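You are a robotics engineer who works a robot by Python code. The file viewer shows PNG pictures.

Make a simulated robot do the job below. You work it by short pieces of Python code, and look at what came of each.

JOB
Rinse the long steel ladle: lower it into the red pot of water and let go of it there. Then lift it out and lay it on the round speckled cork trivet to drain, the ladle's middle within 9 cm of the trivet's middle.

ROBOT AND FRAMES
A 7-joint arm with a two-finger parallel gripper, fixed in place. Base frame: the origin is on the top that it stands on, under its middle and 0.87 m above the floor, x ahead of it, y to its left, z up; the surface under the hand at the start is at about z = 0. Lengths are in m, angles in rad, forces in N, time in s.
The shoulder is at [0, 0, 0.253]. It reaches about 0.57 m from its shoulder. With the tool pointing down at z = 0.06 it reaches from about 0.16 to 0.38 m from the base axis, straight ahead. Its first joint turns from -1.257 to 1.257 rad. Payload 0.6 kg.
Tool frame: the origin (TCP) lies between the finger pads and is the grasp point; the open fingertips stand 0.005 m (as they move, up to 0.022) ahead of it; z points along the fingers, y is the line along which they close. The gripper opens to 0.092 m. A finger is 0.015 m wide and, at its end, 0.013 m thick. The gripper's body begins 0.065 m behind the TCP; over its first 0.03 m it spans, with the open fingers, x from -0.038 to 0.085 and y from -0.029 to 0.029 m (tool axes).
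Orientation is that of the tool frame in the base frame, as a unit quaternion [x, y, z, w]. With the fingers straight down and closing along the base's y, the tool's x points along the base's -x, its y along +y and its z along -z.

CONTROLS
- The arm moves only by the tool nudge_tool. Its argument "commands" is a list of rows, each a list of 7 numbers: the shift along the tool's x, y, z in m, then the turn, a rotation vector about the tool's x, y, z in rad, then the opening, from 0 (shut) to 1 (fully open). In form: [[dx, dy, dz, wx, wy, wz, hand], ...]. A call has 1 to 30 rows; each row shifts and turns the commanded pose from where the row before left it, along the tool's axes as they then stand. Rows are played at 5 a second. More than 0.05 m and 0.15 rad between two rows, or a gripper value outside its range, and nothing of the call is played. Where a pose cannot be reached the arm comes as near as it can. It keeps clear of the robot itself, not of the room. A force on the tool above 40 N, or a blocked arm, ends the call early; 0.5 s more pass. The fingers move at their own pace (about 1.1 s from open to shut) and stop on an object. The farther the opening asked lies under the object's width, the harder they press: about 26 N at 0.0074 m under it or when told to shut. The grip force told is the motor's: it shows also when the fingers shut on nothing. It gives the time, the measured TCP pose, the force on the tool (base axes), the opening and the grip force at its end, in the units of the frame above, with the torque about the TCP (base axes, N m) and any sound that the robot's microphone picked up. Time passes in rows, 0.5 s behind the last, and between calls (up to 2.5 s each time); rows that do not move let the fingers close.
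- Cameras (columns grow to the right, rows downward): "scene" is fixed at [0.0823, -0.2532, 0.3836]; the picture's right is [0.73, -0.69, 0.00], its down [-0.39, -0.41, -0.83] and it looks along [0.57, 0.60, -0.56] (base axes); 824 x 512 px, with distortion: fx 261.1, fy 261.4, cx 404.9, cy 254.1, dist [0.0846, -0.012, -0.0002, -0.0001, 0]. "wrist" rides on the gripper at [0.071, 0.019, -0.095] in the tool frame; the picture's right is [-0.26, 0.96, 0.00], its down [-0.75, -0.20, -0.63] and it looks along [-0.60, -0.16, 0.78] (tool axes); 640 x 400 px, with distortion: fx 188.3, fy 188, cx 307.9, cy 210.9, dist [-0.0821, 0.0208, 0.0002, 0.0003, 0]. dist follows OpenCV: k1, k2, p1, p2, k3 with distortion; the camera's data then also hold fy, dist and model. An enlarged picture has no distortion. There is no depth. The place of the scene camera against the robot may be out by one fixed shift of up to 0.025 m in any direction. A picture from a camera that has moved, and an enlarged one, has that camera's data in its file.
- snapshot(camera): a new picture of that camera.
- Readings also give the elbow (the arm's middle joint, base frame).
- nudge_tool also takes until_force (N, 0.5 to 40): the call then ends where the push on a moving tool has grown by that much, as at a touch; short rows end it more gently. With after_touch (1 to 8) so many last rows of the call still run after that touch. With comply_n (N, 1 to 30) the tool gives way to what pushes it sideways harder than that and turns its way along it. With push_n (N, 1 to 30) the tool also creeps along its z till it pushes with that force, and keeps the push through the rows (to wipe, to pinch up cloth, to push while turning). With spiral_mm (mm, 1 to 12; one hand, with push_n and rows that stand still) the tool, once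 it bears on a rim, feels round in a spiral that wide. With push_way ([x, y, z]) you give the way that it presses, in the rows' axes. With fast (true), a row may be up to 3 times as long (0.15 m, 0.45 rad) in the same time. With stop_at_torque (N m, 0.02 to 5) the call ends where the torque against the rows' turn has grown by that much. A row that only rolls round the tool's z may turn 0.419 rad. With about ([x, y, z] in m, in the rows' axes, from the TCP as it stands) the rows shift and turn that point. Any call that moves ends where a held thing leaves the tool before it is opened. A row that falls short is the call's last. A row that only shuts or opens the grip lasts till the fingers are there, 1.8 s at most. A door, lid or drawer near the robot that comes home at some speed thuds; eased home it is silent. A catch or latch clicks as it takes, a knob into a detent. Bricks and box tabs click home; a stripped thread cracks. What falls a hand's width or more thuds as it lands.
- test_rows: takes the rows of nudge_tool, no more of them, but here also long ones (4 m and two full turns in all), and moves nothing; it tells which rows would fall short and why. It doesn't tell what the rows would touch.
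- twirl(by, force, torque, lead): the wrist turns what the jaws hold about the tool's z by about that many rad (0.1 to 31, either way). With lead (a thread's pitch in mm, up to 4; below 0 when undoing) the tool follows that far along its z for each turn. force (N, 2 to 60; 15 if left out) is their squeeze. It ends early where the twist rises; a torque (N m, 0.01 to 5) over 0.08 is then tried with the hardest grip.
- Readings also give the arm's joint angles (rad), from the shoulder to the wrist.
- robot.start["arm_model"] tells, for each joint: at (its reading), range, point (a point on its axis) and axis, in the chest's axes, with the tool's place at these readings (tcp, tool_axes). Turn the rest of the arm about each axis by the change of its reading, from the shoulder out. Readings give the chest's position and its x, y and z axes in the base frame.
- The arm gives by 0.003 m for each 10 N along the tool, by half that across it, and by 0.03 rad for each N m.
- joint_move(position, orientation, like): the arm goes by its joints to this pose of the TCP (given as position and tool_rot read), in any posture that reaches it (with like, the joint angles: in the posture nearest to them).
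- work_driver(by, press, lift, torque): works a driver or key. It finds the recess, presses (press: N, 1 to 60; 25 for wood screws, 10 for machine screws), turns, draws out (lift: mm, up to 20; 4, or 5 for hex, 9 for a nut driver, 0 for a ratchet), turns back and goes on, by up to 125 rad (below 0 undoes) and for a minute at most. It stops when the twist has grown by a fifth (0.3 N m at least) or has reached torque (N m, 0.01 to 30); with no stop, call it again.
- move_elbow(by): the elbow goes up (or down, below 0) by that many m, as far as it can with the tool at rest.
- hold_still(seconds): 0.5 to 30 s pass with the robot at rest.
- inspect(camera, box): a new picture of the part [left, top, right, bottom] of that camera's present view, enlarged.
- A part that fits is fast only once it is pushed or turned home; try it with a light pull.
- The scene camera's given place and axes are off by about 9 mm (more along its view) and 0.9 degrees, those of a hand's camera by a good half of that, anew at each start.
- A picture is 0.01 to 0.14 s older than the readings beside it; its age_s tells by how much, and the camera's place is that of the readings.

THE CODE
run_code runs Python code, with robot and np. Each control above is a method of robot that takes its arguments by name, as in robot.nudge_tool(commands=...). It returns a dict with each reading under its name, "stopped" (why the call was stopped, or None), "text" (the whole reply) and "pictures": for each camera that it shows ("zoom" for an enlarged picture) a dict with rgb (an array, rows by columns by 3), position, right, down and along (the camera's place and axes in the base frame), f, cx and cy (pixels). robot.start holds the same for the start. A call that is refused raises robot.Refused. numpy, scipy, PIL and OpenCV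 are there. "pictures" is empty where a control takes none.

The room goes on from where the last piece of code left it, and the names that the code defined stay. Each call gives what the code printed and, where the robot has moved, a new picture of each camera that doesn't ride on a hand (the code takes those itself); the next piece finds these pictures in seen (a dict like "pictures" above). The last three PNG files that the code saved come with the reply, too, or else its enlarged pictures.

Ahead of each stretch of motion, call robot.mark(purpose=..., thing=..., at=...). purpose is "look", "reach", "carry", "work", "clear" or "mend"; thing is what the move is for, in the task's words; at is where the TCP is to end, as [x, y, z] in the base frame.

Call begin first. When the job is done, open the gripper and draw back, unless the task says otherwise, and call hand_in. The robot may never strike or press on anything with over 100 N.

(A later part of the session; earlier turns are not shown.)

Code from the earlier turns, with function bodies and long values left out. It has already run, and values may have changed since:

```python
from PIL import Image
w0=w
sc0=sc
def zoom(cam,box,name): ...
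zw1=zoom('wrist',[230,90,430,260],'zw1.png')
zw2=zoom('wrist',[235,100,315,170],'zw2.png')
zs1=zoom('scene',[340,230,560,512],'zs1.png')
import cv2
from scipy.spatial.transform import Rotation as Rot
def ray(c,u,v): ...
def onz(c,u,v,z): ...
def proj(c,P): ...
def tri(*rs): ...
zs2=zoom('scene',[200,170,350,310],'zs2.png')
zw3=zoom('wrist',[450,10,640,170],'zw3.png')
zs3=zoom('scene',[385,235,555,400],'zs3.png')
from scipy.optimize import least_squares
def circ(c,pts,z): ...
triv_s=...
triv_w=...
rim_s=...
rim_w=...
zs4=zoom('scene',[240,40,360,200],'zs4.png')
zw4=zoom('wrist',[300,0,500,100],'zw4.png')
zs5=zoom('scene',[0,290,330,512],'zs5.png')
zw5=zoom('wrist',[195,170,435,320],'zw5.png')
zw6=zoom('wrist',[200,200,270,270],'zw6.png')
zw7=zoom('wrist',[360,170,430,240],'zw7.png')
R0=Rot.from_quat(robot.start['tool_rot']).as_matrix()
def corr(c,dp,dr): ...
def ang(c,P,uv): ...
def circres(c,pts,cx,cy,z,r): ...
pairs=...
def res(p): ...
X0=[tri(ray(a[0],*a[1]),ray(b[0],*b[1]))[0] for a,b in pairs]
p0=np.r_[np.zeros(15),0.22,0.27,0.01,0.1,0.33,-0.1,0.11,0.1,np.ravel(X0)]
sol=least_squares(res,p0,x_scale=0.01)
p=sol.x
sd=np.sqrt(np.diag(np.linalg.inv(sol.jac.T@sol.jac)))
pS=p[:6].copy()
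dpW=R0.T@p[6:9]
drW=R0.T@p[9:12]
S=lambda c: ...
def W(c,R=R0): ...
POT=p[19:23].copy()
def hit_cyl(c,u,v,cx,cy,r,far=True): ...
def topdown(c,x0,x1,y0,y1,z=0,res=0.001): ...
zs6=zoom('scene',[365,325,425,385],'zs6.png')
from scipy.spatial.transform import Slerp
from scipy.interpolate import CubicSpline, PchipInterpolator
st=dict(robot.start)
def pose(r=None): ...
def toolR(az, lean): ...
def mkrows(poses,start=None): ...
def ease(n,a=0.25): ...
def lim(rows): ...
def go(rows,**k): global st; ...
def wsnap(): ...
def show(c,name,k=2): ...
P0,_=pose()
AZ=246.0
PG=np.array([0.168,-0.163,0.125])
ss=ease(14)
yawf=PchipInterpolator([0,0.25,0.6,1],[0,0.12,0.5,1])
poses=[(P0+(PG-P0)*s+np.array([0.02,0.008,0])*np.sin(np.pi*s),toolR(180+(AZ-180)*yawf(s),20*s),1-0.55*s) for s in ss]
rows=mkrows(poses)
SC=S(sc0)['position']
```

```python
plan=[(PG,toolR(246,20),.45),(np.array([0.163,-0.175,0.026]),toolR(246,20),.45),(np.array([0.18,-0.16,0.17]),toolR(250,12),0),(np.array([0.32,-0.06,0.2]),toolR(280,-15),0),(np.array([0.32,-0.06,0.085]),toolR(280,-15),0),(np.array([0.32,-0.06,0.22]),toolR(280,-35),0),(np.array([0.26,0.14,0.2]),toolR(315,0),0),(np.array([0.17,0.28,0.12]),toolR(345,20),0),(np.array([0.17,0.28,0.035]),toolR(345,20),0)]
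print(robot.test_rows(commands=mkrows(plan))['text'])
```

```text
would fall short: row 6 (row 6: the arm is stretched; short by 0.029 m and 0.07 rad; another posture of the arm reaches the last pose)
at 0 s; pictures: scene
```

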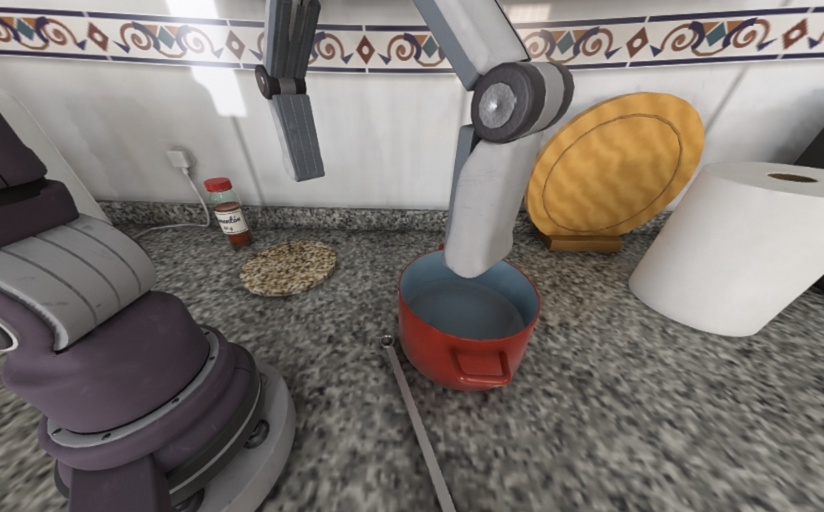

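```python
robot.mark(purpose='reach',thing='long steel ladle',at=[0.163,-0.175,0.026])
go(rows)
w1=wsnap(); show(w1,'w1.png'); st1=st
```

```text
time: 3.3
position: [0.168, -0.1627, 0.1255]
tool_rot: [-0.534, 0.827, -0.095, -0.146]
wrist_force: [-0.1, -1.5, -0.1]
moment: [0.02, 0.01, 0.01]
gripper_width: 0.0408
finger_force: 0.1
joint angles: [-0.473, 1.108, -1.719, 2.065, -1.073, 0.559, -1.422]
elbow: [0.1595, 0.0536, 0.3416]
joints allow a turn about the tool's z of: [4.538, -1.571]
chest position: [0.0004, -0.0005, 0.2531]
chest axes: [[1.0, 0.0, 0.0], [0.0, 1.0, 0.0], [0.0, 0.0, 1.0]]
at 3 s; pictures: scene, w1.png
```

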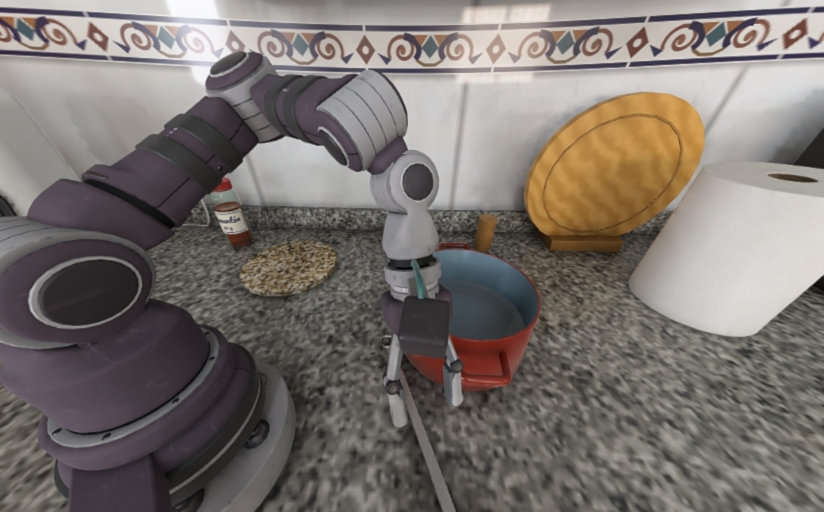

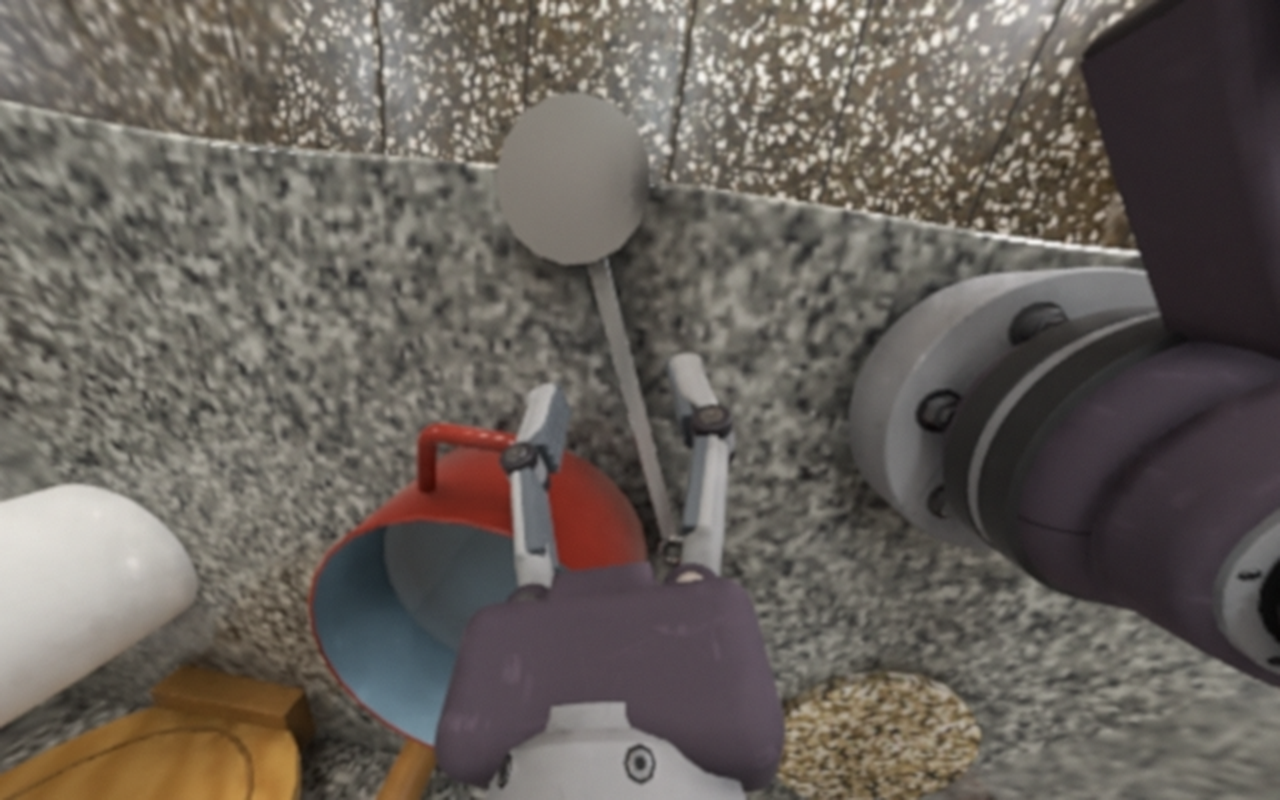

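```python
R1=pose()[1]
za=W(zoom('wrist',[235,38,340,150],'za.png'),R1)
zb=W(zoom('wrist',[270,120,370,290],'zb.png'),R1)
zc=S(zoom('scene',[370,200,550,440],'zc.png'))
```

```text
za.png (397, 640, 3) {'position': array([ 0.1383, -0.1881,  0.2366]), 'right': array([-0.778 ,  0.6215, -0.0921]), 'down': array([0.5654, 0.7566, 0.3286]), 'along': array([ 0.2739,  0.2036, -0.9399]), 'f': 601.6, 'cx': 390.4, 'cy': 593.3, 'age_s': 0.018}
zb.png (397, 640, 3) {'position': array([ 0.1383, -0.1881,  0.2366]), 'right': array([-0.778 ,  0.6215, -0.0921]), 'down': array([0.5654, 0.7566, 0.3286]), 'along': array([ 0.2739,  0.2036, -0.9399]), 'f': 428.3, 'cx': 291.4, 'cy': 212.5, 'age_s': 0.018}
zc.png (511, 824, 3) {'position': array([ 0.0823, -0.2532,  0.3836]), 'right': array([ 0.7255, -0.6882,  0.    ]), 'down': array([-0.388, -0.409, -0.826]), 'along': array([ 0.5684,  0.5992, -0.5637]), 'f': 573.3, 'cx': 294.8, 'cy': 118.0, 'age_s': 0.047}
at 3 s; pictures: za.png, zb.png, zc.png
```

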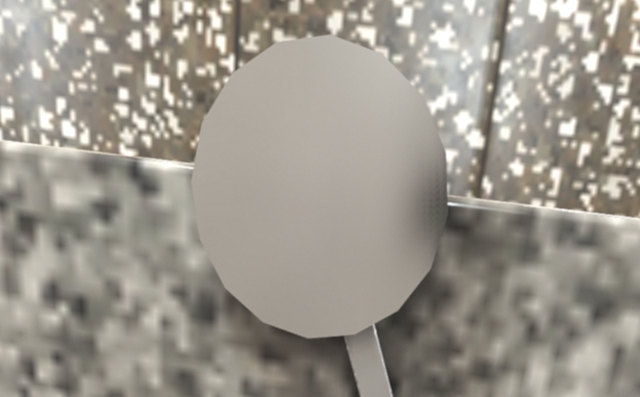

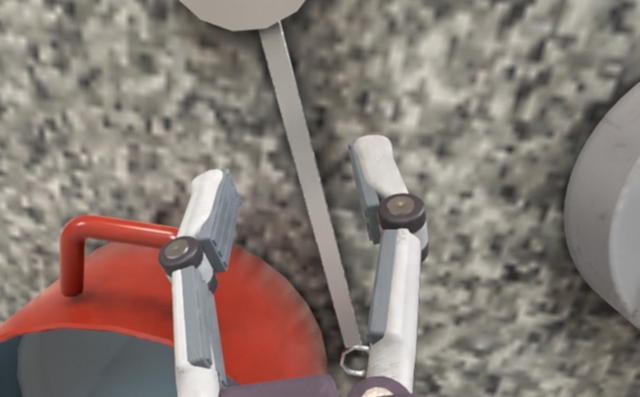

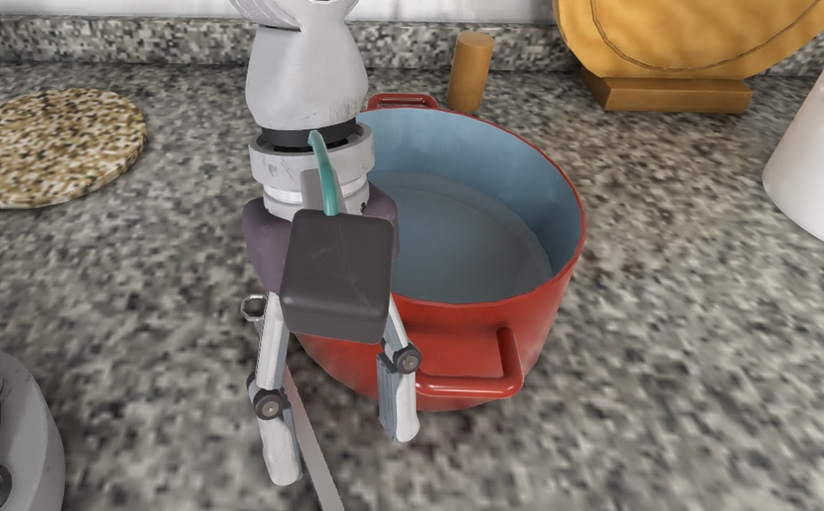

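```python
bw0=[(156,192),(162,140),(186,107),(225,89),(270,88),(312,104),(346,135),(368,178),(374,225),(363,268),(338,297),(300,311),(255,308),(213,291),(179,259)]
bw1=[(192,178),(203,119),(235,69),(280,41),(327,35),(372,49),(410,82),(437,131),(448,190),(439,251),(408,303),(360,334),(310,338),(263,320),(224,286),(199,236)]
for z in (0,0.01,0.02,0.03,0.04,0.05): print(z,circ(W(zw2),bw0,z),circ(za,bw1,z))
print('neck',tri(ray(W(zw2),374,211),ray(za,359,331)))
print('ring',tri(ray(W(zw1),422,145),ray(zb,356,361),ray(S(zs6),342,140)))
print('hend',tri(ray(W(zw1),411,144),ray(zb,352,346),ray(S(zs6),363,190)))
print('pothandle',tri(ray(W(zw1),263,246),ray(zb,76,228),ray(S(zs3),526,450)))
for z in (0,0.01,0.02,0.03):
    print(z,[onz(zb,*q,z) for q in [(260,31),(283,25),(345,347),(360,345)]])
print('edge',onz(za,0,141,0),onz(za,640,218,0))
print('peg',onz(zc,464,105,0))
zd=W(zoom('wrist',[280,118,325,160],'zd.png'),R1)
ze=W(zoom('wrist',[310,240,360,285],'ze.png'),R1)
zf=S(zoom('scene',[410,450,490,512],'zf.png'))
```

```text
0 (array([ 0.1376, -0.2696,  0.0447]), np.float64(0.0004300751190610204)) (array([ 0.1329, -0.2718,  0.0465]), np.float64(0.00042686822782533174))
0.01 (array([ 0.1353, -0.2666,  0.0437]), np.float64(0.00041995220838848195)) (array([ 0.1329, -0.2685,  0.0446]), np.float64(0.00040945969363929524))
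0.02 (array([ 0.133 , -0.2636,  0.0426]), np.float64(0.0004098292977159385)) (array([ 0.1329, -0.2652,  0.0427]), np.float64(0.00039205115945326405))
0.03 (array([ 0.1308, -0.2606,  0.0415]), np.float64(0.0003997063870433968)) (array([ 0.133 , -0.262 ,  0.0408]), np.float64(0.00037464262526723275))
0.04 (array([ 0.1285, -0.2576,  0.0405]), np.float64(0.00038958347637084873)) (array([ 0.133 , -0.2587,  0.0389]), np.float64(0.00035723409108120324))
0.05 (array([ 0.1262, -0.2546,  0.0394]), np.float64(0.0003794605656983103)) (array([ 0.133 , -0.2555,  0.037 ]), np.float64(0.0003398255568951724))
neck (array([ 0.1488, -0.2271,  0.0051]), [np.float64(0.0008582081732374157), np.float64(0.0008582081732373684)])
ring (array([ 0.2325, -0.0289,  0.001 ]), [np.float64(0.0009533916136857699), np.float64(0.0019883037641087917), np.float64(0.0016865209178124146)])
hend (array([ 0.2283, -0.0398,  0.0007]), [np.float64(0.0006183840026267311), np.float64(0.0016987402546580258), np.float64(0.001686644440340305)])
pothandle (array([ 0.2565, -0.2052,  0.0855]), [np.float64(0.0009339949212226079), np.float64(0.0013424488015774168), np.float64(0.0006977143926634635)])
0 [array([ 0.1543, -0.2298,  0.    ]), array([ 0.1429, -0.2244,  0.    ]), array([ 0.2342, -0.0424,  0.    ]), array([ 0.225 , -0.0381, -0.    ])]
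0.01 [array([ 0.1535, -0.2282,  0.01  ]), array([ 0.1425, -0.2231,  0.01  ]), array([ 0.2301, -0.0485,  0.01  ]), array([ 0.2213, -0.0444,  0.01  ])]
0.02 [array([ 0.1526, -0.2267,  0.02  ]), array([ 0.1421, -0.2217,  0.02  ]), array([ 0.226 , -0.0546,  0.02  ]), array([ 0.2176, -0.0506,  0.02  ])]
0.03 [array([ 0.1518, -0.2251,  0.03  ]), array([ 0.1417, -0.2204,  0.03  ]), array([ 0.2219, -0.0607,  0.03  ]), array([ 0.2138, -0.0569,  0.03  ])]
edge [ 0.2115 -0.3597 -0.    ] [ 0.0499 -0.1955  0.    ]
peg [0.5884 0.0229 0.    ]
zd.png (397, 640, 3) {'position': array([ 0.1383, -0.1881,  0.2366]), 'right': array([-0.778 ,  0.6215, -0.0921]), 'down': array([0.5654, 0.7566, 0.3286]), 'along': array([ 0.2739,  0.2036, -0.9399]), 'f': 1703.4, 'cx': 370.4, 'cy': 860.4, 'age_s': 0.018}
ze.png (397, 640, 3) {'position': array([ 0.1383, -0.1881,  0.2366]), 'right': array([-0.778 ,  0.6215, -0.0921]), 'down': array([0.5654, 0.7566, 0.3286]), 'along': array([ 0.2739,  0.2036, -0.9399]), 'f': 1611.3, 'cx': 84.0, 'cy': -249.9, 'age_s': 0.018}
zf.png (511, 824, 3) {'position': array([ 0.0823, -0.2532,  0.3836]), 'right': array([ 0.7255, -0.6882,  0.    ]), 'down': array([-0.388, -0.409, -0.826]), 'along': array([ 0.5684,  0.5992, -0.5637]), 'f': 2415.4, 'cx': 13.5, 'cy': -1730.2, 'age_s': 0.047}
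at 3 s; pictures: zd.png, ze.png, zf.png
```

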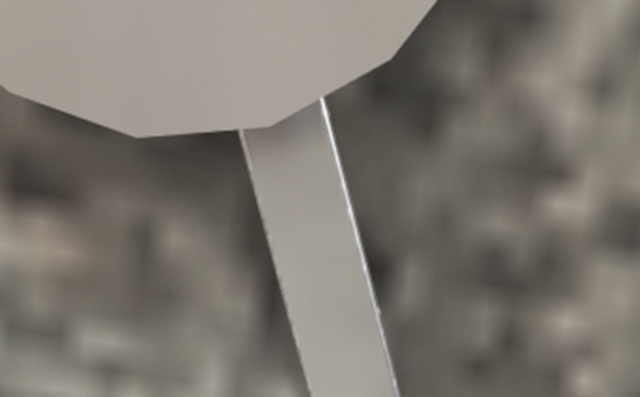

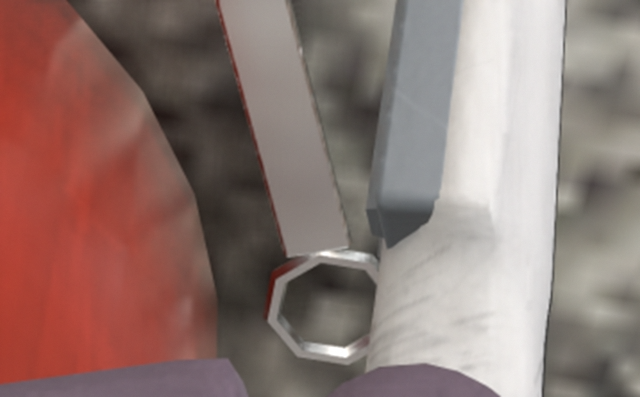

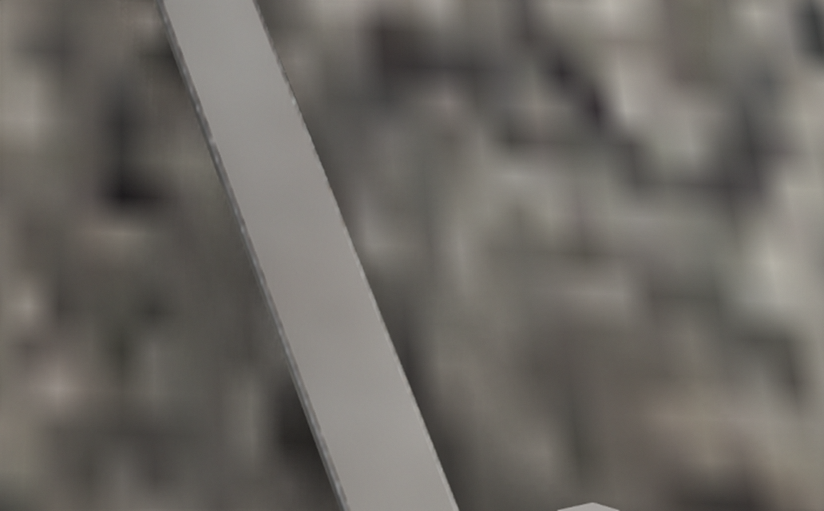

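```python
bdir=np.array([0.1486-0.2296,-0.2271+0.0402,0]);bdir/=np.linalg.norm(bdir); ndir=np.array([-bdir[1],bdir[0],0]); print(bdir,ndir,np.degrees(np.arctan2(bdir[1],bdir[0]))%360)
O=np.array([0.1486,-0.2271,0])
def rect(c,s0=-0.10,s1=0.11,n0=-0.06,n1=0.06,res=0.00025,z=0):
    s=np.arange(s0,s1,res);n=np.arange(n0,n1,res);N,Sg=np.meshgrid(n,s,indexing='ij')
    P=O+Sg.reshape(-1,1)*bdir+N.reshape(-1,1)*ndir+[0,0,z]
    uv=proj(c,P).astype(np.float32).reshape(*N.shape,2)
    return cv2.remap(c['rgb'],uv[...,0],uv[...,1],cv2.INTER_CUBIC)
zg=W(zoom('wrist',[255,100,365,215],'zg.png'),R1)
A=rect(W(zw2));B=rect(zg);C=rect(S(zs1))
Image.fromarray(np.vstack([A,B,C])).save('rect.png')
g=lambda a:cv2.GaussianBlur(cv2.cvtColor(a,cv2.COLOR_RGB2GRAY).astype(np.float32),(0,0),2)
def match(A,B,r0,r1,c0,c1,m=24):
    t=g(B)[r0:r1,c0:c1]; im=g(A)[r0-m:r1+m,c0-m:c1+m]
    r=cv2.matchTemplate(im,t,cv2.TM_CCOEFF_NORMED); _,v,_,l=cv2.minMaxLoc(r); return l[0]-m,l[1]-m,round(v,2)
for box in [(60,190,60,200),(290,420,60,200),(60,190,200,340),(290,420,200,340)]:
    print(box,match(A,B,*box),match(C,B,*box))
```

```text
[-0.3976 -0.9175  0.    ] [ 0.9175 -0.3976  0.    ] 246.5687263002873
zg.png (397, 640, 3) {'position': array([ 0.1383, -0.1881,  0.2366]), 'right': array([-0.778 ,  0.6215, -0.0921]), 'down': array([0.5654, 0.7566, 0.3286]), 'along': array([ 0.2739,  0.2036, -0.9399]), 'f': 627.5, 'cx': 312.8, 'cy': 382.9, 'age_s': 0.018}
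(60, 190, 60, 200) (24, 11, 0.75) (24, 6, 0.72)
(290, 420, 60, 200) (-8, -9, 0.99) (-1, -11, 0.98)
(60, 190, 200, 340) (-6, -13, 0.98) (1, -14, 0.15)
(290, 420, 200, 340) (-6, -9, 0.99) (1, -9, 0.99)
at 3 s; pictures: zg.png, rect.png
```

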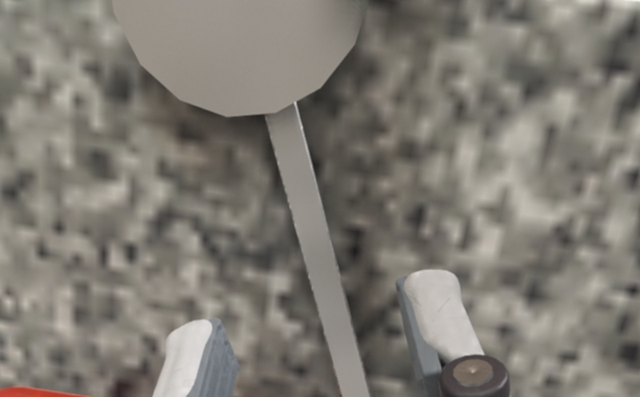

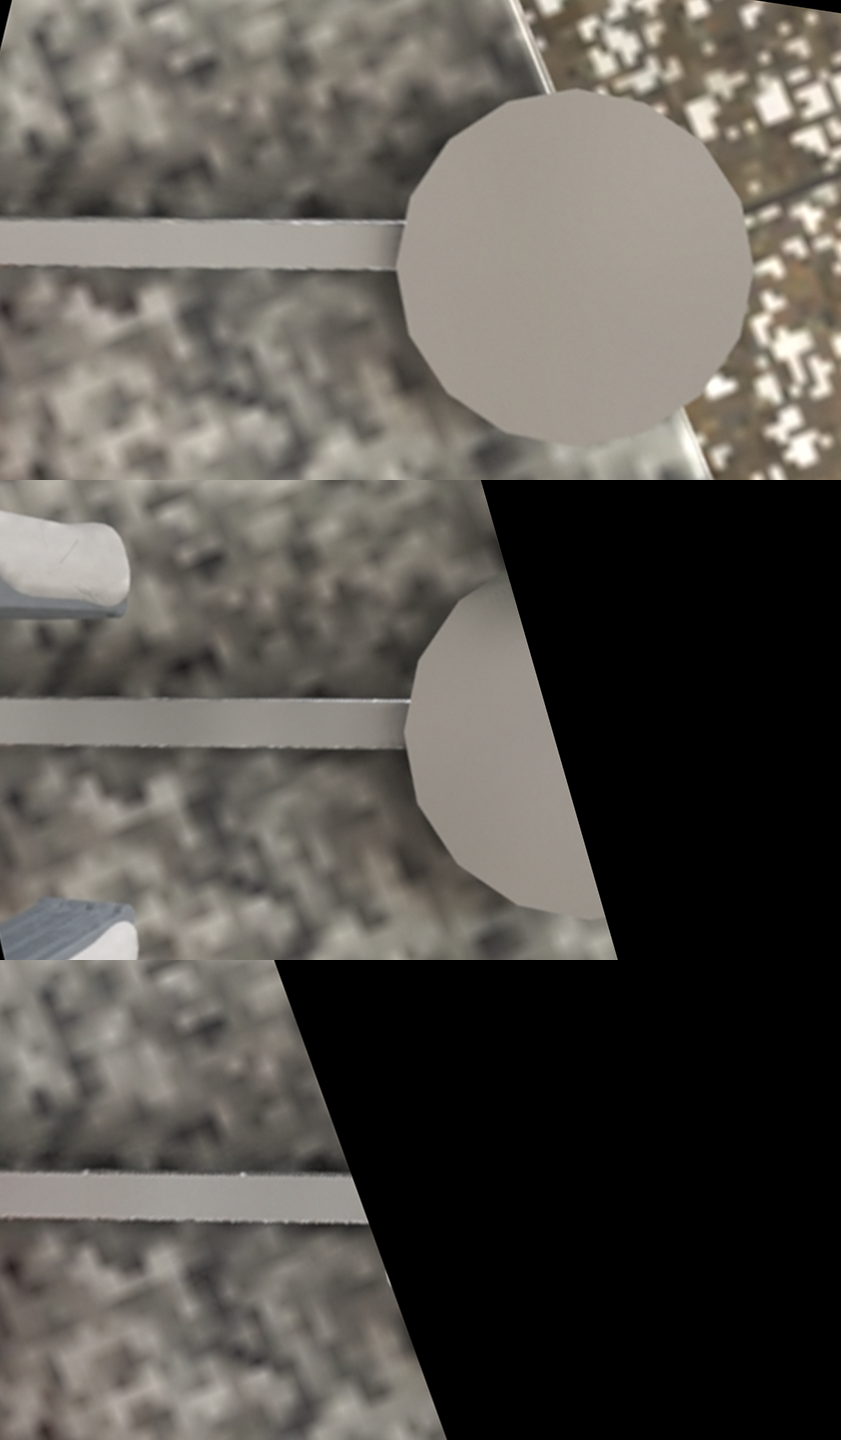

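```python
raw1=robot.snapshot(camera='wrist')['pictures']['wrist']
def rawzoom(cam,box): return robot.inspect(camera=cam,box=box)['pictures']['zoom']
r1a=rawzoom('wrist',[120,70,300,240]); r1b=rawzoom('wrist',[290,80,470,220]); r1c=rawzoom('wrist',[340,200,520,350])
sca=rawzoom('scene',[270,250,400,512]); scb=rawzoom('scene',[440,340,760,512])
def patch(c,x,y,h,res=0.0005):
    a=np.arange(-h,h+1)*res; X,Y=np.meshgrid(x+a,y+a,indexing='ij')
    P=np.stack([X.ravel(),Y.ravel(),0*X.ravel()],1)
    dep=(P-c['position'])@c['along']/np.linalg.norm(P-c['position'],axis=1)
    if dep.min()<0.45: return None
    uv=proj(c,P).astype(np.float32)
    H,Wd=c['rgb'].shape[:2]
    if uv.min()<0 or uv[:,0].max()>Wd-1 or uv[:,1].max()>H-1: return None
    uv=uv.reshape(*X.shape,2)
    im=cv2.cvtColor(cv2.remap(c['rgb'],uv[...,0],uv[...,1],cv2.INTER_CUBIC),cv2.COLOR_RGB2GRAY).astype(np.float32)
    return cv2.GaussianBlur(im,(0,0),2)-cv2.GaussianBlur(im,(0,0),14)
def matches(ca,fa,cb,fb,step=0.025):
    out=[]
    for x in np.arange(0.05,0.5,step):
        for y in np.arange(-0.45,0.2,step):
            if x+y<-0.125 or np.hypot(x,y)<0.11 or np.hypot(x-.33,y+.095)<0.12 or np.hypot(x-.206,y-.273)<0.125: continue
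            A=patch(fa(ca),x,y,32)
            if A is None: continue
            B=patch(fb(cb),x,y,52)
            if B is None: continue
            r=cv2.matchTemplate(B,A,cv2.TM_CCOEFF_NORMED); _,v,_,l=cv2.minMaxLoc(r)
            if v<0.85 or min(l)==0 or max(l)==40: continue
            j,i=l; sub=lambda a,b,c:0.5*(a-c)/(a-2*b+c)
            di=i-20+sub(*r[i-1:i+2,j]); dj=j-20+sub(*r[i,j-1:j+2])
            out.append((proj(fa(ca),[x,y,0])[0],proj(fb(cb),[x+di*.0005,y+dj*.0005,0])[0]))
    return out
F={'w0':lambda c:W(c,R0),'w1':lambda c:W(c,R1),'s':S}
views=[('w0',zw1),('w0',zw5),('w0',zw4),('w0',zw3),('w1',r1a),('w1',r1b),('w1',r1c),('s',zs1),('s',scb)]
M=[]
for i,(ka,ca) in enumerate(views):
    for kb,cb in views[i+1:]:
        if ka!=kb:
            m=matches(ca,F[ka],cb,F[kb]); 
            if m: M.append((ka,ca,kb,cb,np.array(m))); print(ka,kb,len(m),end='; ')
def onzv(c,uv,z=0):
    d=((uv[:,0]-c['cx'])/c['f'])[:,None]*c['right']+((uv[:,1]-c['cy'])/c['f'])[:,None]*c['down']+c['along']
    return c['position']+d*((z-c['position'][2])/d[:,2])[:,None]
def res2(q):
    p=q[:-3]
    Fq={'w0':lambda c:corr(c,p[6:9],p[9:12]),'w1':lambda c:corr(c,R1@R0.T@p[6:9],R1@R0.T@p[9:12]+q[-3:]),'s':lambda c:corr(c,p[:3],p[3:6])}
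    r=[res(p),q[-3:]/0.0015]
    for ka,ca,kb,cb,m in M: r.append((onzv(Fq[ka](ca),m[:,0])-onzv(Fq[kb](cb),m[:,1]))[:,:2].ravel()/0.0008)
    return np.concatenate(r)
sol2=least_squares(res2,np.r_[p,0,0,0],x_scale=0.01,loss='soft_l1')
q=sol2.x; print('\n',sol2.cost,len(sol2.fun),np.std(sol2.fun[128:])); print('scene',q[:6],'wrist',q[6:12],q[12:15],q[-3:]); print('triv',q[15:19],'rim',q[19:23]); print(q[23:-3].reshape(-1,3)); print(sol2.fun[:27])
```

```text
w0 w1 71; w0 w1 12; w0 w1 15; w0 s 133; w0 s 55; w0 w1 53; w0 s 43; w0 s 51; w0 w1 5; w0 w1 16; w0 s 22; w0 w1 19; w0 s 35; w1 s 39; w1 s 45; w1 s 8; w1 s 39; 
 145.1363678955548 1450 0.8344712217947471
scene [-0.0198  0.006  -0.015  -0.0014 -0.0075  0.0046] wrist [-0.0101  0.0031  0.015  -0.0017 -0.0009  0.0107] [0.0049 0.0001 0.0006] [0.0002 0.0015 0.0014]
triv [0.209  0.2826 0.0139 0.0991] rim [ 0.3349 -0.0922  0.1113  0.0995]
[[ 0.2318 -0.0278  0.0104]
 [ 0.2302 -0.1685  0.0808]
 [ 0.2603 -0.204   0.0881]
 [ 0.0135 -0.0441  0.1544]
 [ 0.0411 -0.0209  0.1544]
 [ 0.0441  0.0143  0.1544]]
[-1.416   0.4251 -1.0684 -0.1351 -0.7451  0.4574 -2.524   0.7762  3.7598
 -0.2828 -0.1516  1.7813  2.4623  0.1175  0.6049 -0.3809  0.2657 -0.0603
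 -0.2782  0.1376  0.4018  0.021   0.161   0.488   0.7073 -0.5425  0.7544]
at 3 s; pictures: 034_zoom.png, 035_zoom.png, 036_zoom.png
```

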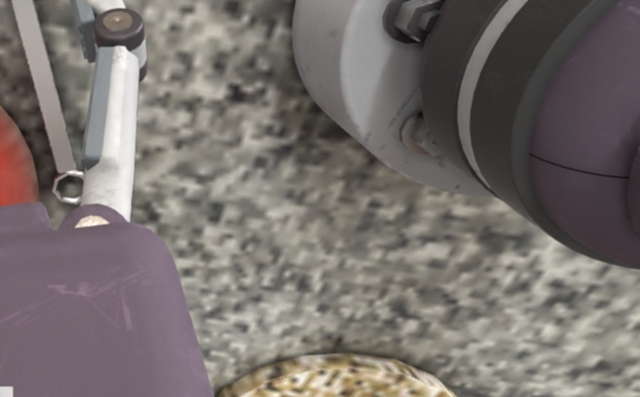

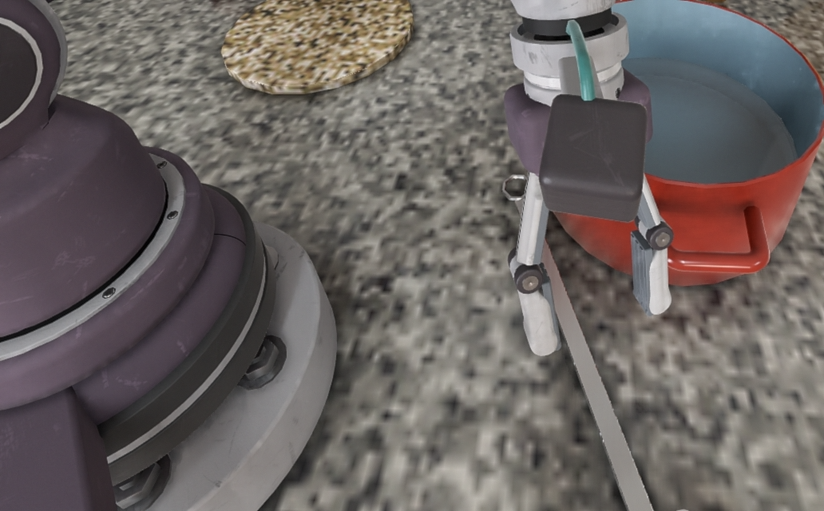

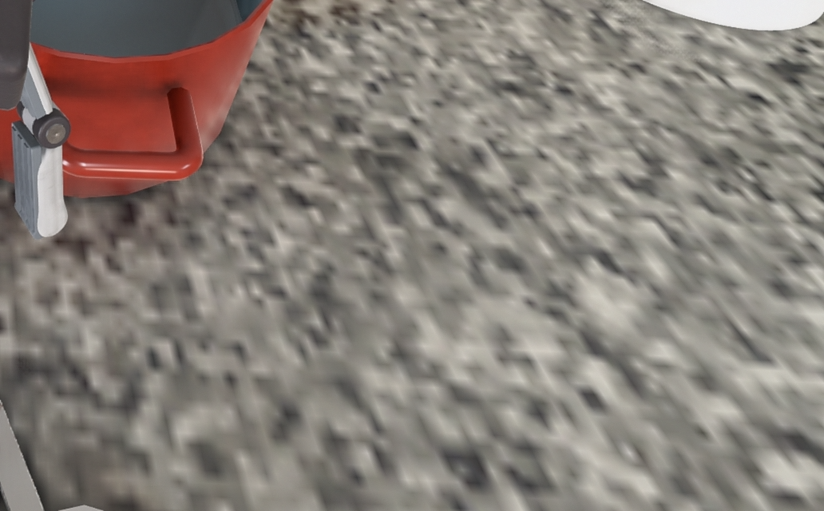

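```python
f1=zoom('wrist',[250,168,372,240],'f1.png')
f2=zoom('scene',[380,355,475,435],'f2.png')
```

```text
f1.png (397, 640, 3) {'position': array([ 0.1383, -0.1881,  0.2366]), 'right': array([-0.778 ,  0.6215, -0.0921]), 'down': array([0.5654, 0.7566, 0.3286]), 'along': array([ 0.2739,  0.2036, -0.9399]), 'f': 975.2, 'cx': 303.7, 'cy': 234.6, 'age_s': 0.018}
f2.png (511, 824, 3) {'position': array([ 0.0823, -0.2532,  0.3836]), 'right': array([ 0.7255, -0.6882,  0.    ]), 'down': array([-0.388, -0.409, -0.826]), 'along': array([ 0.5684,  0.5992, -0.5637]), 'f': 1767.7, 'cx': 261.7, 'cy': -670.8, 'age_s': 0.047}
at 3 s; pictures: f1.png, f2.png
```

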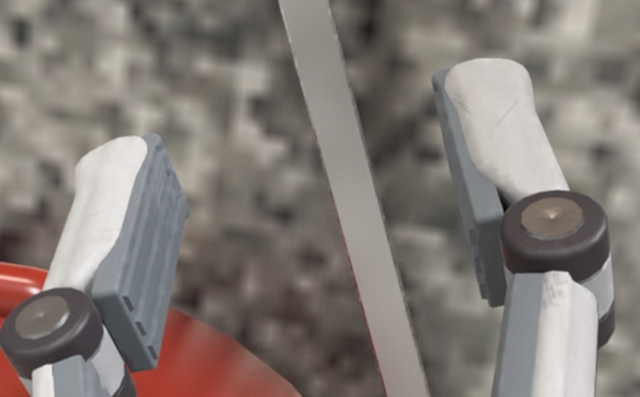

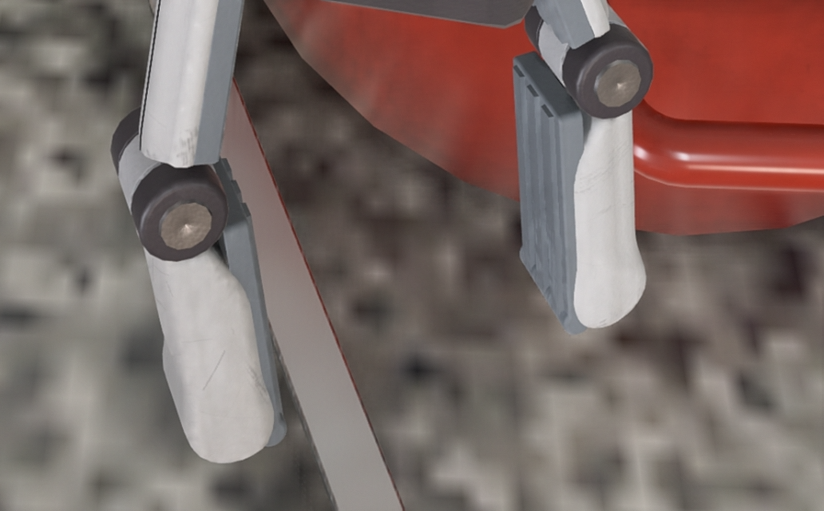

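```python
P1=pose(st1)[0]
def res3(q):
    p=q[:-5]; e=q[-5:-2]; zc_=q[-2]; tip=q[-1]
    Fq={'w0':lambda c:corr(c,p[6:9],p[9:12]),'w1':lambda c:corr(c,R1@R0.T@p[6:9],R1@R0.T@p[9:12]+e),'s':lambda c:corr(c,p[:3],p[3:6])}
    r=[res(p),e/0.0015,[zc_/0.01,(tip-0.019)/0.003]]
    hw=0.0075+p[13]; g=0.0204+p[14]
    for c,t,uv in [(Fq['w1'](f1),(hw,-g,tip),(158,134)),(Fq['w1'](f1),(-hw,-g,tip),(190,209)),(Fq['w1'](f1),(hw,g,tip),(432,72)),
        (Fq['s'](f2),(hw,-g,tip),(569,336)),(Fq['s'](f2),(-hw,-g,tip),(520,257)),(Fq['s'](f2),(hw,g,tip),(287,442))]:
        r.append(ang(c,P1+R1@np.array(t),uv)/0.003)
    for ka,ca,kb,cb,m in M: r.append((onzv(Fq[ka](ca),m[:,0],zc_)-onzv(Fq[kb](cb),m[:,1],zc_))[:,:2].ravel()/0.0008)
    return np.concatenate(r)
sol3=least_squares(res3,np.r_[p,0,0,0,0,0.019],x_scale=0.01,loss='soft_l1')
q=sol3.x; print(sol3.cost); print('scene',q[:6],'wrist',q[6:12],q[12:15],q[-5:]); print('triv',q[15:19],'rim',q[19:23]); print(q[23:-5].reshape(-1,3)); print(sol3.fun[:27],sol3.fun[125:142])
print(np.sqrt(np.diag(np.linalg.inv(sol3.jac.T@sol3.jac)))[-2:])
pS=q[:6].copy(); dpW=R0.T@q[6:9]; drW=R0.T@q[9:12]; POT=q[19:23].copy(); TRV=q[15:19].copy(); ZC=q[-2]
W1=lambda c:corr(c,R1@dpW,R1@drW+q[-5:-2])
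def unW(c): # undo the first correction
    return corr(c,-R1@R0.T@p[6:9],-R1@R0.T@p[9:12])
for z in (0.02,0.025,0.03): print(z,circ(W(zw2),bw0,z),circ(W1(unW(za)),bw1,z))
print('ring',tri(ray(W(zw1),422,145),ray(W1(unW(ze)),331,307),ray(S(zs6),342,140)))
print('hend',tri(ray(W(zw1),411,144),ray(W1(unW(ze)),317,252),ray(S(zs6),363,190)))
for z in (0.005,0.01,0.015): print(z,onz(W1(f1),304,0,z),onz(W1(f1),408,396,z),onz(W1(unW(zd)),281,115,z),onz(W(zw2),374,211,z),onz(W(zw2),639,249,z))
```

```text
148.24164289036085
scene [-0.0197  0.0065 -0.0185 -0.0015 -0.0035  0.0024] wrist [-0.009   0.0038  0.0117 -0.0027  0.0042  0.008 ] [0.0013 0.0001 0.0008] [ 0.0054  0.0044  0.0011 -0.003   0.0223]
triv [0.2077 0.2792 0.0122 0.0983] rim [ 0.3333 -0.0928  0.1076  0.099 ]
[[ 0.2305 -0.0284  0.0073]
 [ 0.2289 -0.1686  0.0774]
 [ 0.2589 -0.204   0.0845]
 [ 0.0134 -0.044   0.1515]
 [ 0.041  -0.0208  0.1515]
 [ 0.044   0.0141  0.1515]]
[-1.4077  0.4634 -1.3246 -0.1536 -0.3485  0.2426 -2.2573  0.9506  2.9263
 -0.4498  0.696   1.3336  0.6682  0.1352  0.758  -0.5868  0.1797 -0.2076
 -0.492   0.2678  1.2522  0.2109  0.9124  0.0883  1.2313 -0.8373  1.1048] [ 3.5863  2.9091  0.716  -0.297   1.0912 -0.6606 -0.0468 -0.543  -0.5016
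 -0.5177 -0.0354 -0.541  -0.2178 -0.459   0.3301 -0.5639 -0.2502]
[0.0015 0.0016]
0.02 (array([ 0.1333, -0.2641,  0.0432]), np.float64(0.0004153704743615335)) (array([ 0.1314, -0.2644,  0.0436]), np.float64(0.0003798297537698232))
0.025 (array([ 0.1322, -0.2626,  0.0426]), np.float64(0.0004103087494189005)) (array([ 0.1314, -0.2628,  0.0427]), np.float64(0.0003715968051978223))
0.03 (array([ 0.131 , -0.2611,  0.0421]), np.float64(0.0004052470244762629)) (array([ 0.1314, -0.2612,  0.0417]), np.float64(0.00036336385662582454))
ring (array([ 0.23  , -0.0287,  0.0086]), [np.float64(0.0007218016770878442), np.float64(0.0006534094396638883), np.float64(0.0003875218446054227)])
hend (array([ 0.2256, -0.0396,  0.0088]), [np.float64(0.00037571065130391306), np.float64(0.00042839203654794267), np.float64(0.00047439972455884426)])
0.005 [ 0.1645 -0.1847  0.005 ] [ 0.2083 -0.0811  0.005 ] [ 0.1471 -0.2265  0.005 ] [ 0.1494 -0.2262  0.005 ] [ 0.192  -0.1237  0.005 ]
0.01 [ 0.1639 -0.1848  0.01  ] [ 0.2068 -0.0834  0.01  ] [ 0.1468 -0.2258  0.01  ] [ 0.1481 -0.2252  0.01  ] [ 0.1903 -0.1239  0.01  ]
0.015 [ 0.1632 -0.1849  0.015 ] [ 0.2052 -0.0856  0.015 ] [ 0.1465 -0.225   0.015 ] [ 0.1468 -0.2242  0.015 ] [ 0.1885 -0.1241  0.015 ]
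at 3 s; pictures: none, as the robot has not moved
```

```python
def line(P1_,R1_,h1,n,h0=None,start=None,a=0.3):
    P,R=start or pose(); sl=Slerp([0,1],Rot.from_matrix([R,R1_])); h0=h1 if h0 is None else h0
    return [(P+(P1_-P)*s,sl(min(s,1)).as_matrix(),h0+(h1-h0)*s) for s in ease(n,a)]
RG=toolR(247,15); HP=np.array([0.1683,-0.1748,0.009])
G=HP-RG[:,2]*0.014; print(G)
Gup=G.copy(); Gup[2]=0.031
rows=mkrows(line(Gup,RG,0.35,9,h0=0.45)); print(lim(rows))
robot.mark(purpose='reach',thing='long steel ladle',at=G.tolist())
go(rows); st2=st; P2,R2=pose()
w2=wsnap(); show(w2,'w2.png')
g1=zoom('wrist',[200,100,420,260],'g1.png')
```

```text
[ 0.1697 -0.1715  0.0225]
(9, np.float64(0.014987539306810033), np.float64(0.014413321446500364))
time: 5.7
position: [0.1703, -0.1718, 0.0307]
tool_rot: [-0.548, 0.827, -0.072, -0.108]
wrist_force: [-0.1, -0.4, 0.0]
moment: [-0.02, 0.0, -0.02]
gripper_width: 0.0328
finger_force: 0.1
joint angles: [-0.244, 1.347, -1.361, 2.016, -1.026, 0.161, -1.401]
elbow: [0.1873, 0.0265, 0.2922]
joints allow a turn about the tool's z of: [4.538, -1.571]
chest position: [0.0004, -0.0005, 0.2531]
chest axes: [[1.0, 0.0, 0.0], [0.0, 1.0, 0.0], [0.0, 0.0, 1.0]]
g1.png (397, 640, 3) {'position': array([ 0.1363, -0.2067,  0.1391]), 'right': array([-0.7911,  0.608 , -0.0672]), 'down': array([0.5338, 0.7398, 0.4096]), 'along': array([ 0.2988,  0.2881, -0.9097]), 'f': 445.3, 'cx': 314.7, 'cy': 276.7, 'age_s': 0.022}
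at 6 s; pictures: scene, w2.png, g1.png
```

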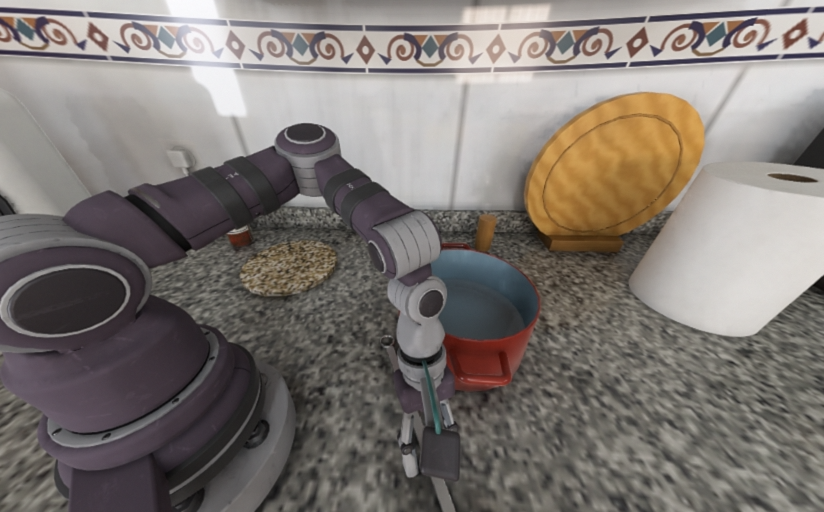

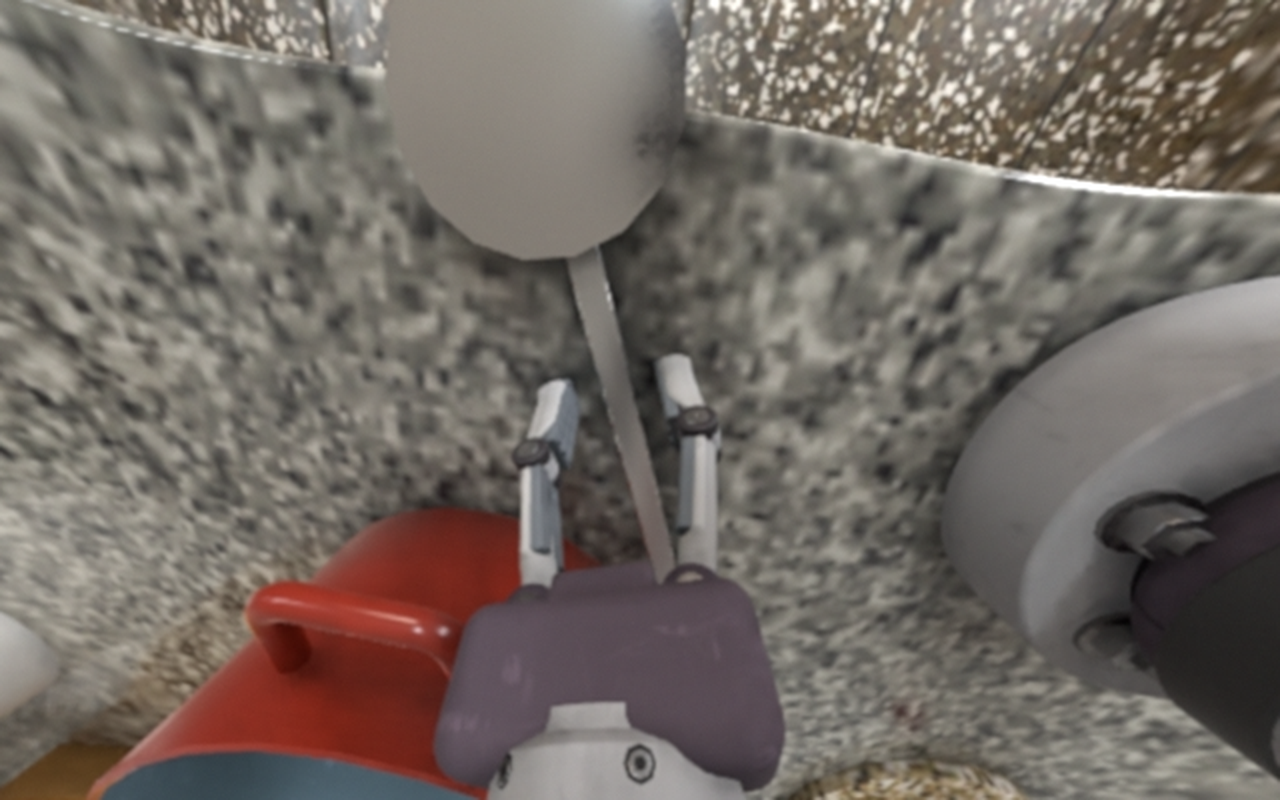

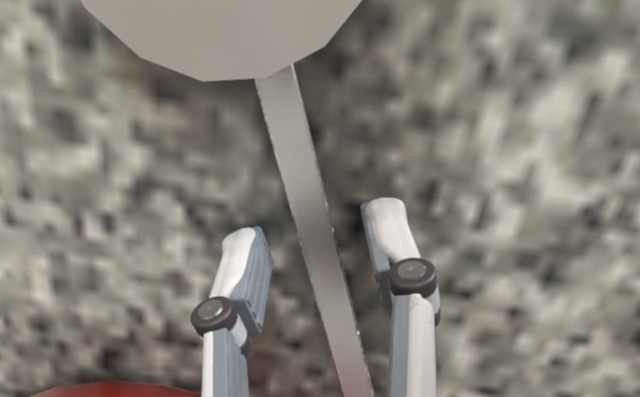

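```python
W2=lambda c:W(c,R2)
pts=[];uvs=[]
for cb,fb in [(zw1,lambda c:W(c,R0)),(zw2,lambda c:W(c,R0))]:
    m=np.array(matches(g1,W2,cb,fb,step=0.0125)); print(len(m))
    pts+=list(onzv(fb(cb),m[:,1],ZC)); uvs+=list(m[:,0])
pts=np.array(pts);uvs=np.array(uvs)
r=least_squares(lambda e:np.r_[((onzv(corr(W2(g1),e[:3],e[3:]),uvs,ZC)-pts)[:,:2]/0.0005).ravel(),e[3:]/0.005],np.zeros(6),x_scale=0.01,loss='soft_l1')
print(r.x,np.std(r.fun),'counter z implied',ZC-r.x[2])
cw=corr(W2(g1),r.x[:3],r.x[3:])
for z in (0.005,0.01,0.015):
    a,b=onz(cw,276,160,z),onz(cw,314,150,z); a1,b1=onz(W1(unW(zg)),282,180,z),onz(W1(unW(zg)),314,172,z)
    print(z,(a+b)/2,(a-b)@ndir,(a1+b1)/2,(a1-b1)@ndir)
for t in (0.02,0.022,0.024): print(proj(W2(g1),[P2+R2@[0.0075,-0.0172,t],P2+R2@[0.0075,0.0172,t]]).ravel())
```

```text
57
19
[ 0.0034 -0.001  -0.0016  0.0052  0.016   0.0036] 1.5162167902265995 counter z implied -0.0013998565470010494
0.005 [ 0.1583 -0.2025  0.005 ] 0.01272215982700888 [ 0.1564 -0.2042  0.005 ] 0.012389363199985
0.01 [ 0.1574 -0.2029  0.01  ] 0.012286910576054489 [ 0.1559 -0.2039  0.01  ] 0.01213721541563815
0.015 [ 0.1566 -0.2032  0.015 ] 0.01185166132510017 [ 0.1555 -0.2036  0.015 ] 0.011885067631291314
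[259.0436 233.234  360.9582 210.4934]
[259.6458 229.9847 360.475  207.3676]
[260.2355 226.8027 360.0021 204.309 ]
at 6 s; pictures: none, as the robot has not moved
```

```python
T=np.array([0.1697,-0.1718,0.0242])
robot.mark(purpose='reach',thing='long steel ladle',at=T.tolist())
rows=mkrows([((P2+T)/2,R2,0.31),(T,R2,0.27),(T,R2,0.0)])
go(rows,until_force=4); st3=st; P3,R3=pose()
w3=wsnap(); show(w3,'w3.png')
g2=zoom('wrist',[255,150,365,250],'g2.png')
```

```text
time: 7.4
position: [0.1708, -0.1716, 0.0258]
tool_rot: [-0.548, 0.827, -0.072, -0.108]
wrist_force: [0.6, 0.7, 0.6]
moment: [-0.05, 0.03, 0.03]
gripper_width: 0.0117
finger_force: 25.8
joint angles: [-0.241, 1.365, -1.339, 2.014, -1.016, 0.138, -1.391]
elbow: [0.1877, 0.0229, 0.288]
joints allow a turn about the tool's z of: [4.538, -1.571]
chest position: [0.0004, -0.0005, 0.2531]
chest axes: [[1.0, 0.0, 0.0], [0.0, 1.0, 0.0], [0.0, 0.0, 1.0]]
g2.png (397, 640, 3) {'position': array([ 0.1358, -0.2067,  0.134 ]), 'right': array([-0.7914,  0.6074, -0.0685]), 'down': array([0.5325, 0.7402, 0.4104]), 'along': array([ 0.3001,  0.2883, -0.9093]), 'f': 736.0, 'cx': 311.6, 'cy': 241.9, 'age_s': 0.047}
at 7 s; pictures: scene, w3.png, g2.png
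```

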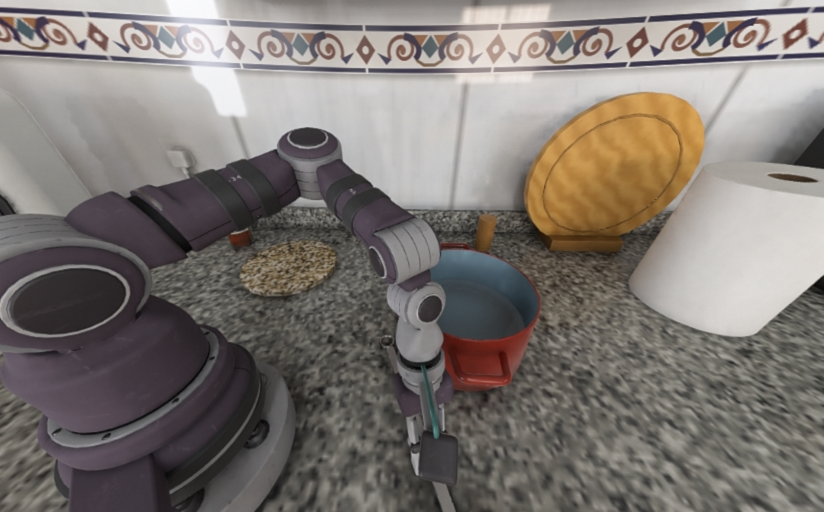

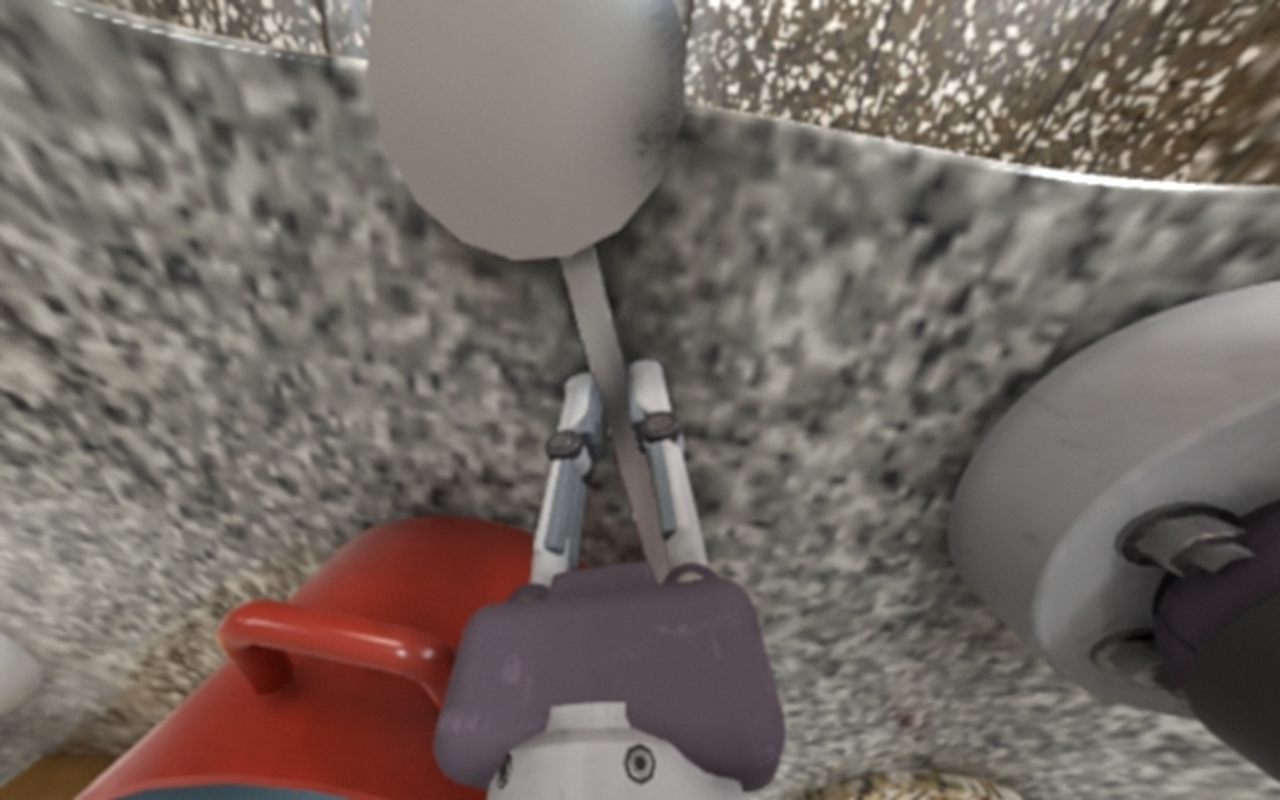

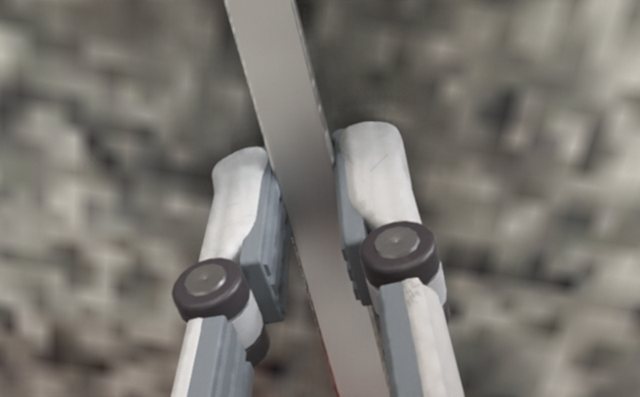

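```python
L1=P3+np.array([0,0,0.125])-bdir*0.035-ndir*0.003
robot.mark(purpose='carry',thing='long steel ladle',at=L1.tolist())
rows=mkrows(line(L1,R3,0,10,a=0.4)); print(lim(rows))
go(rows); st4=st; P4,R4=pose()
w4=wsnap(); show(w4,'w4.png')
g3=zoom('scene',[320,250,560,512],'g3.png')
```

```text
(10, np.float64(0.021640368655722015), np.float64(5.47124628546013e-17))
time: 9.9
position: [0.1815, -0.1388, 0.1487]
tool_rot: [-0.548, 0.827, -0.071, -0.107]
wrist_force: [0.0, -0.4, 0.2]
moment: [0.08, -0.05, 0.02]
gripper_width: 0.0117
finger_force: 25.8
joint angles: [-0.532, 0.979, -1.765, 1.998, -1.155, 0.693, -1.349]
elbow: [0.146, 0.0621, 0.3618]
joints allow a turn about the tool's z of: [4.538, -1.571]
chest position: [0.0004, -0.0005, 0.2531]
chest axes: [[1.0, 0.0, 0.0], [0.0, 1.0, 0.0], [0.0, 0.0, 1.0]]
g3.png (511, 824, 3) {'position': array([ 0.0823, -0.2532,  0.3836]), 'right': array([ 0.7255, -0.6882,  0.    ]), 'down': array([-0.388, -0.409, -0.826]), 'along': array([ 0.5684,  0.5992, -0.5637]), 'f': 541.9, 'cx': 342.5, 'cy': 8.4, 'age_s': 0.022}
at 10 s; pictures: scene, w4.png, g3.png
```

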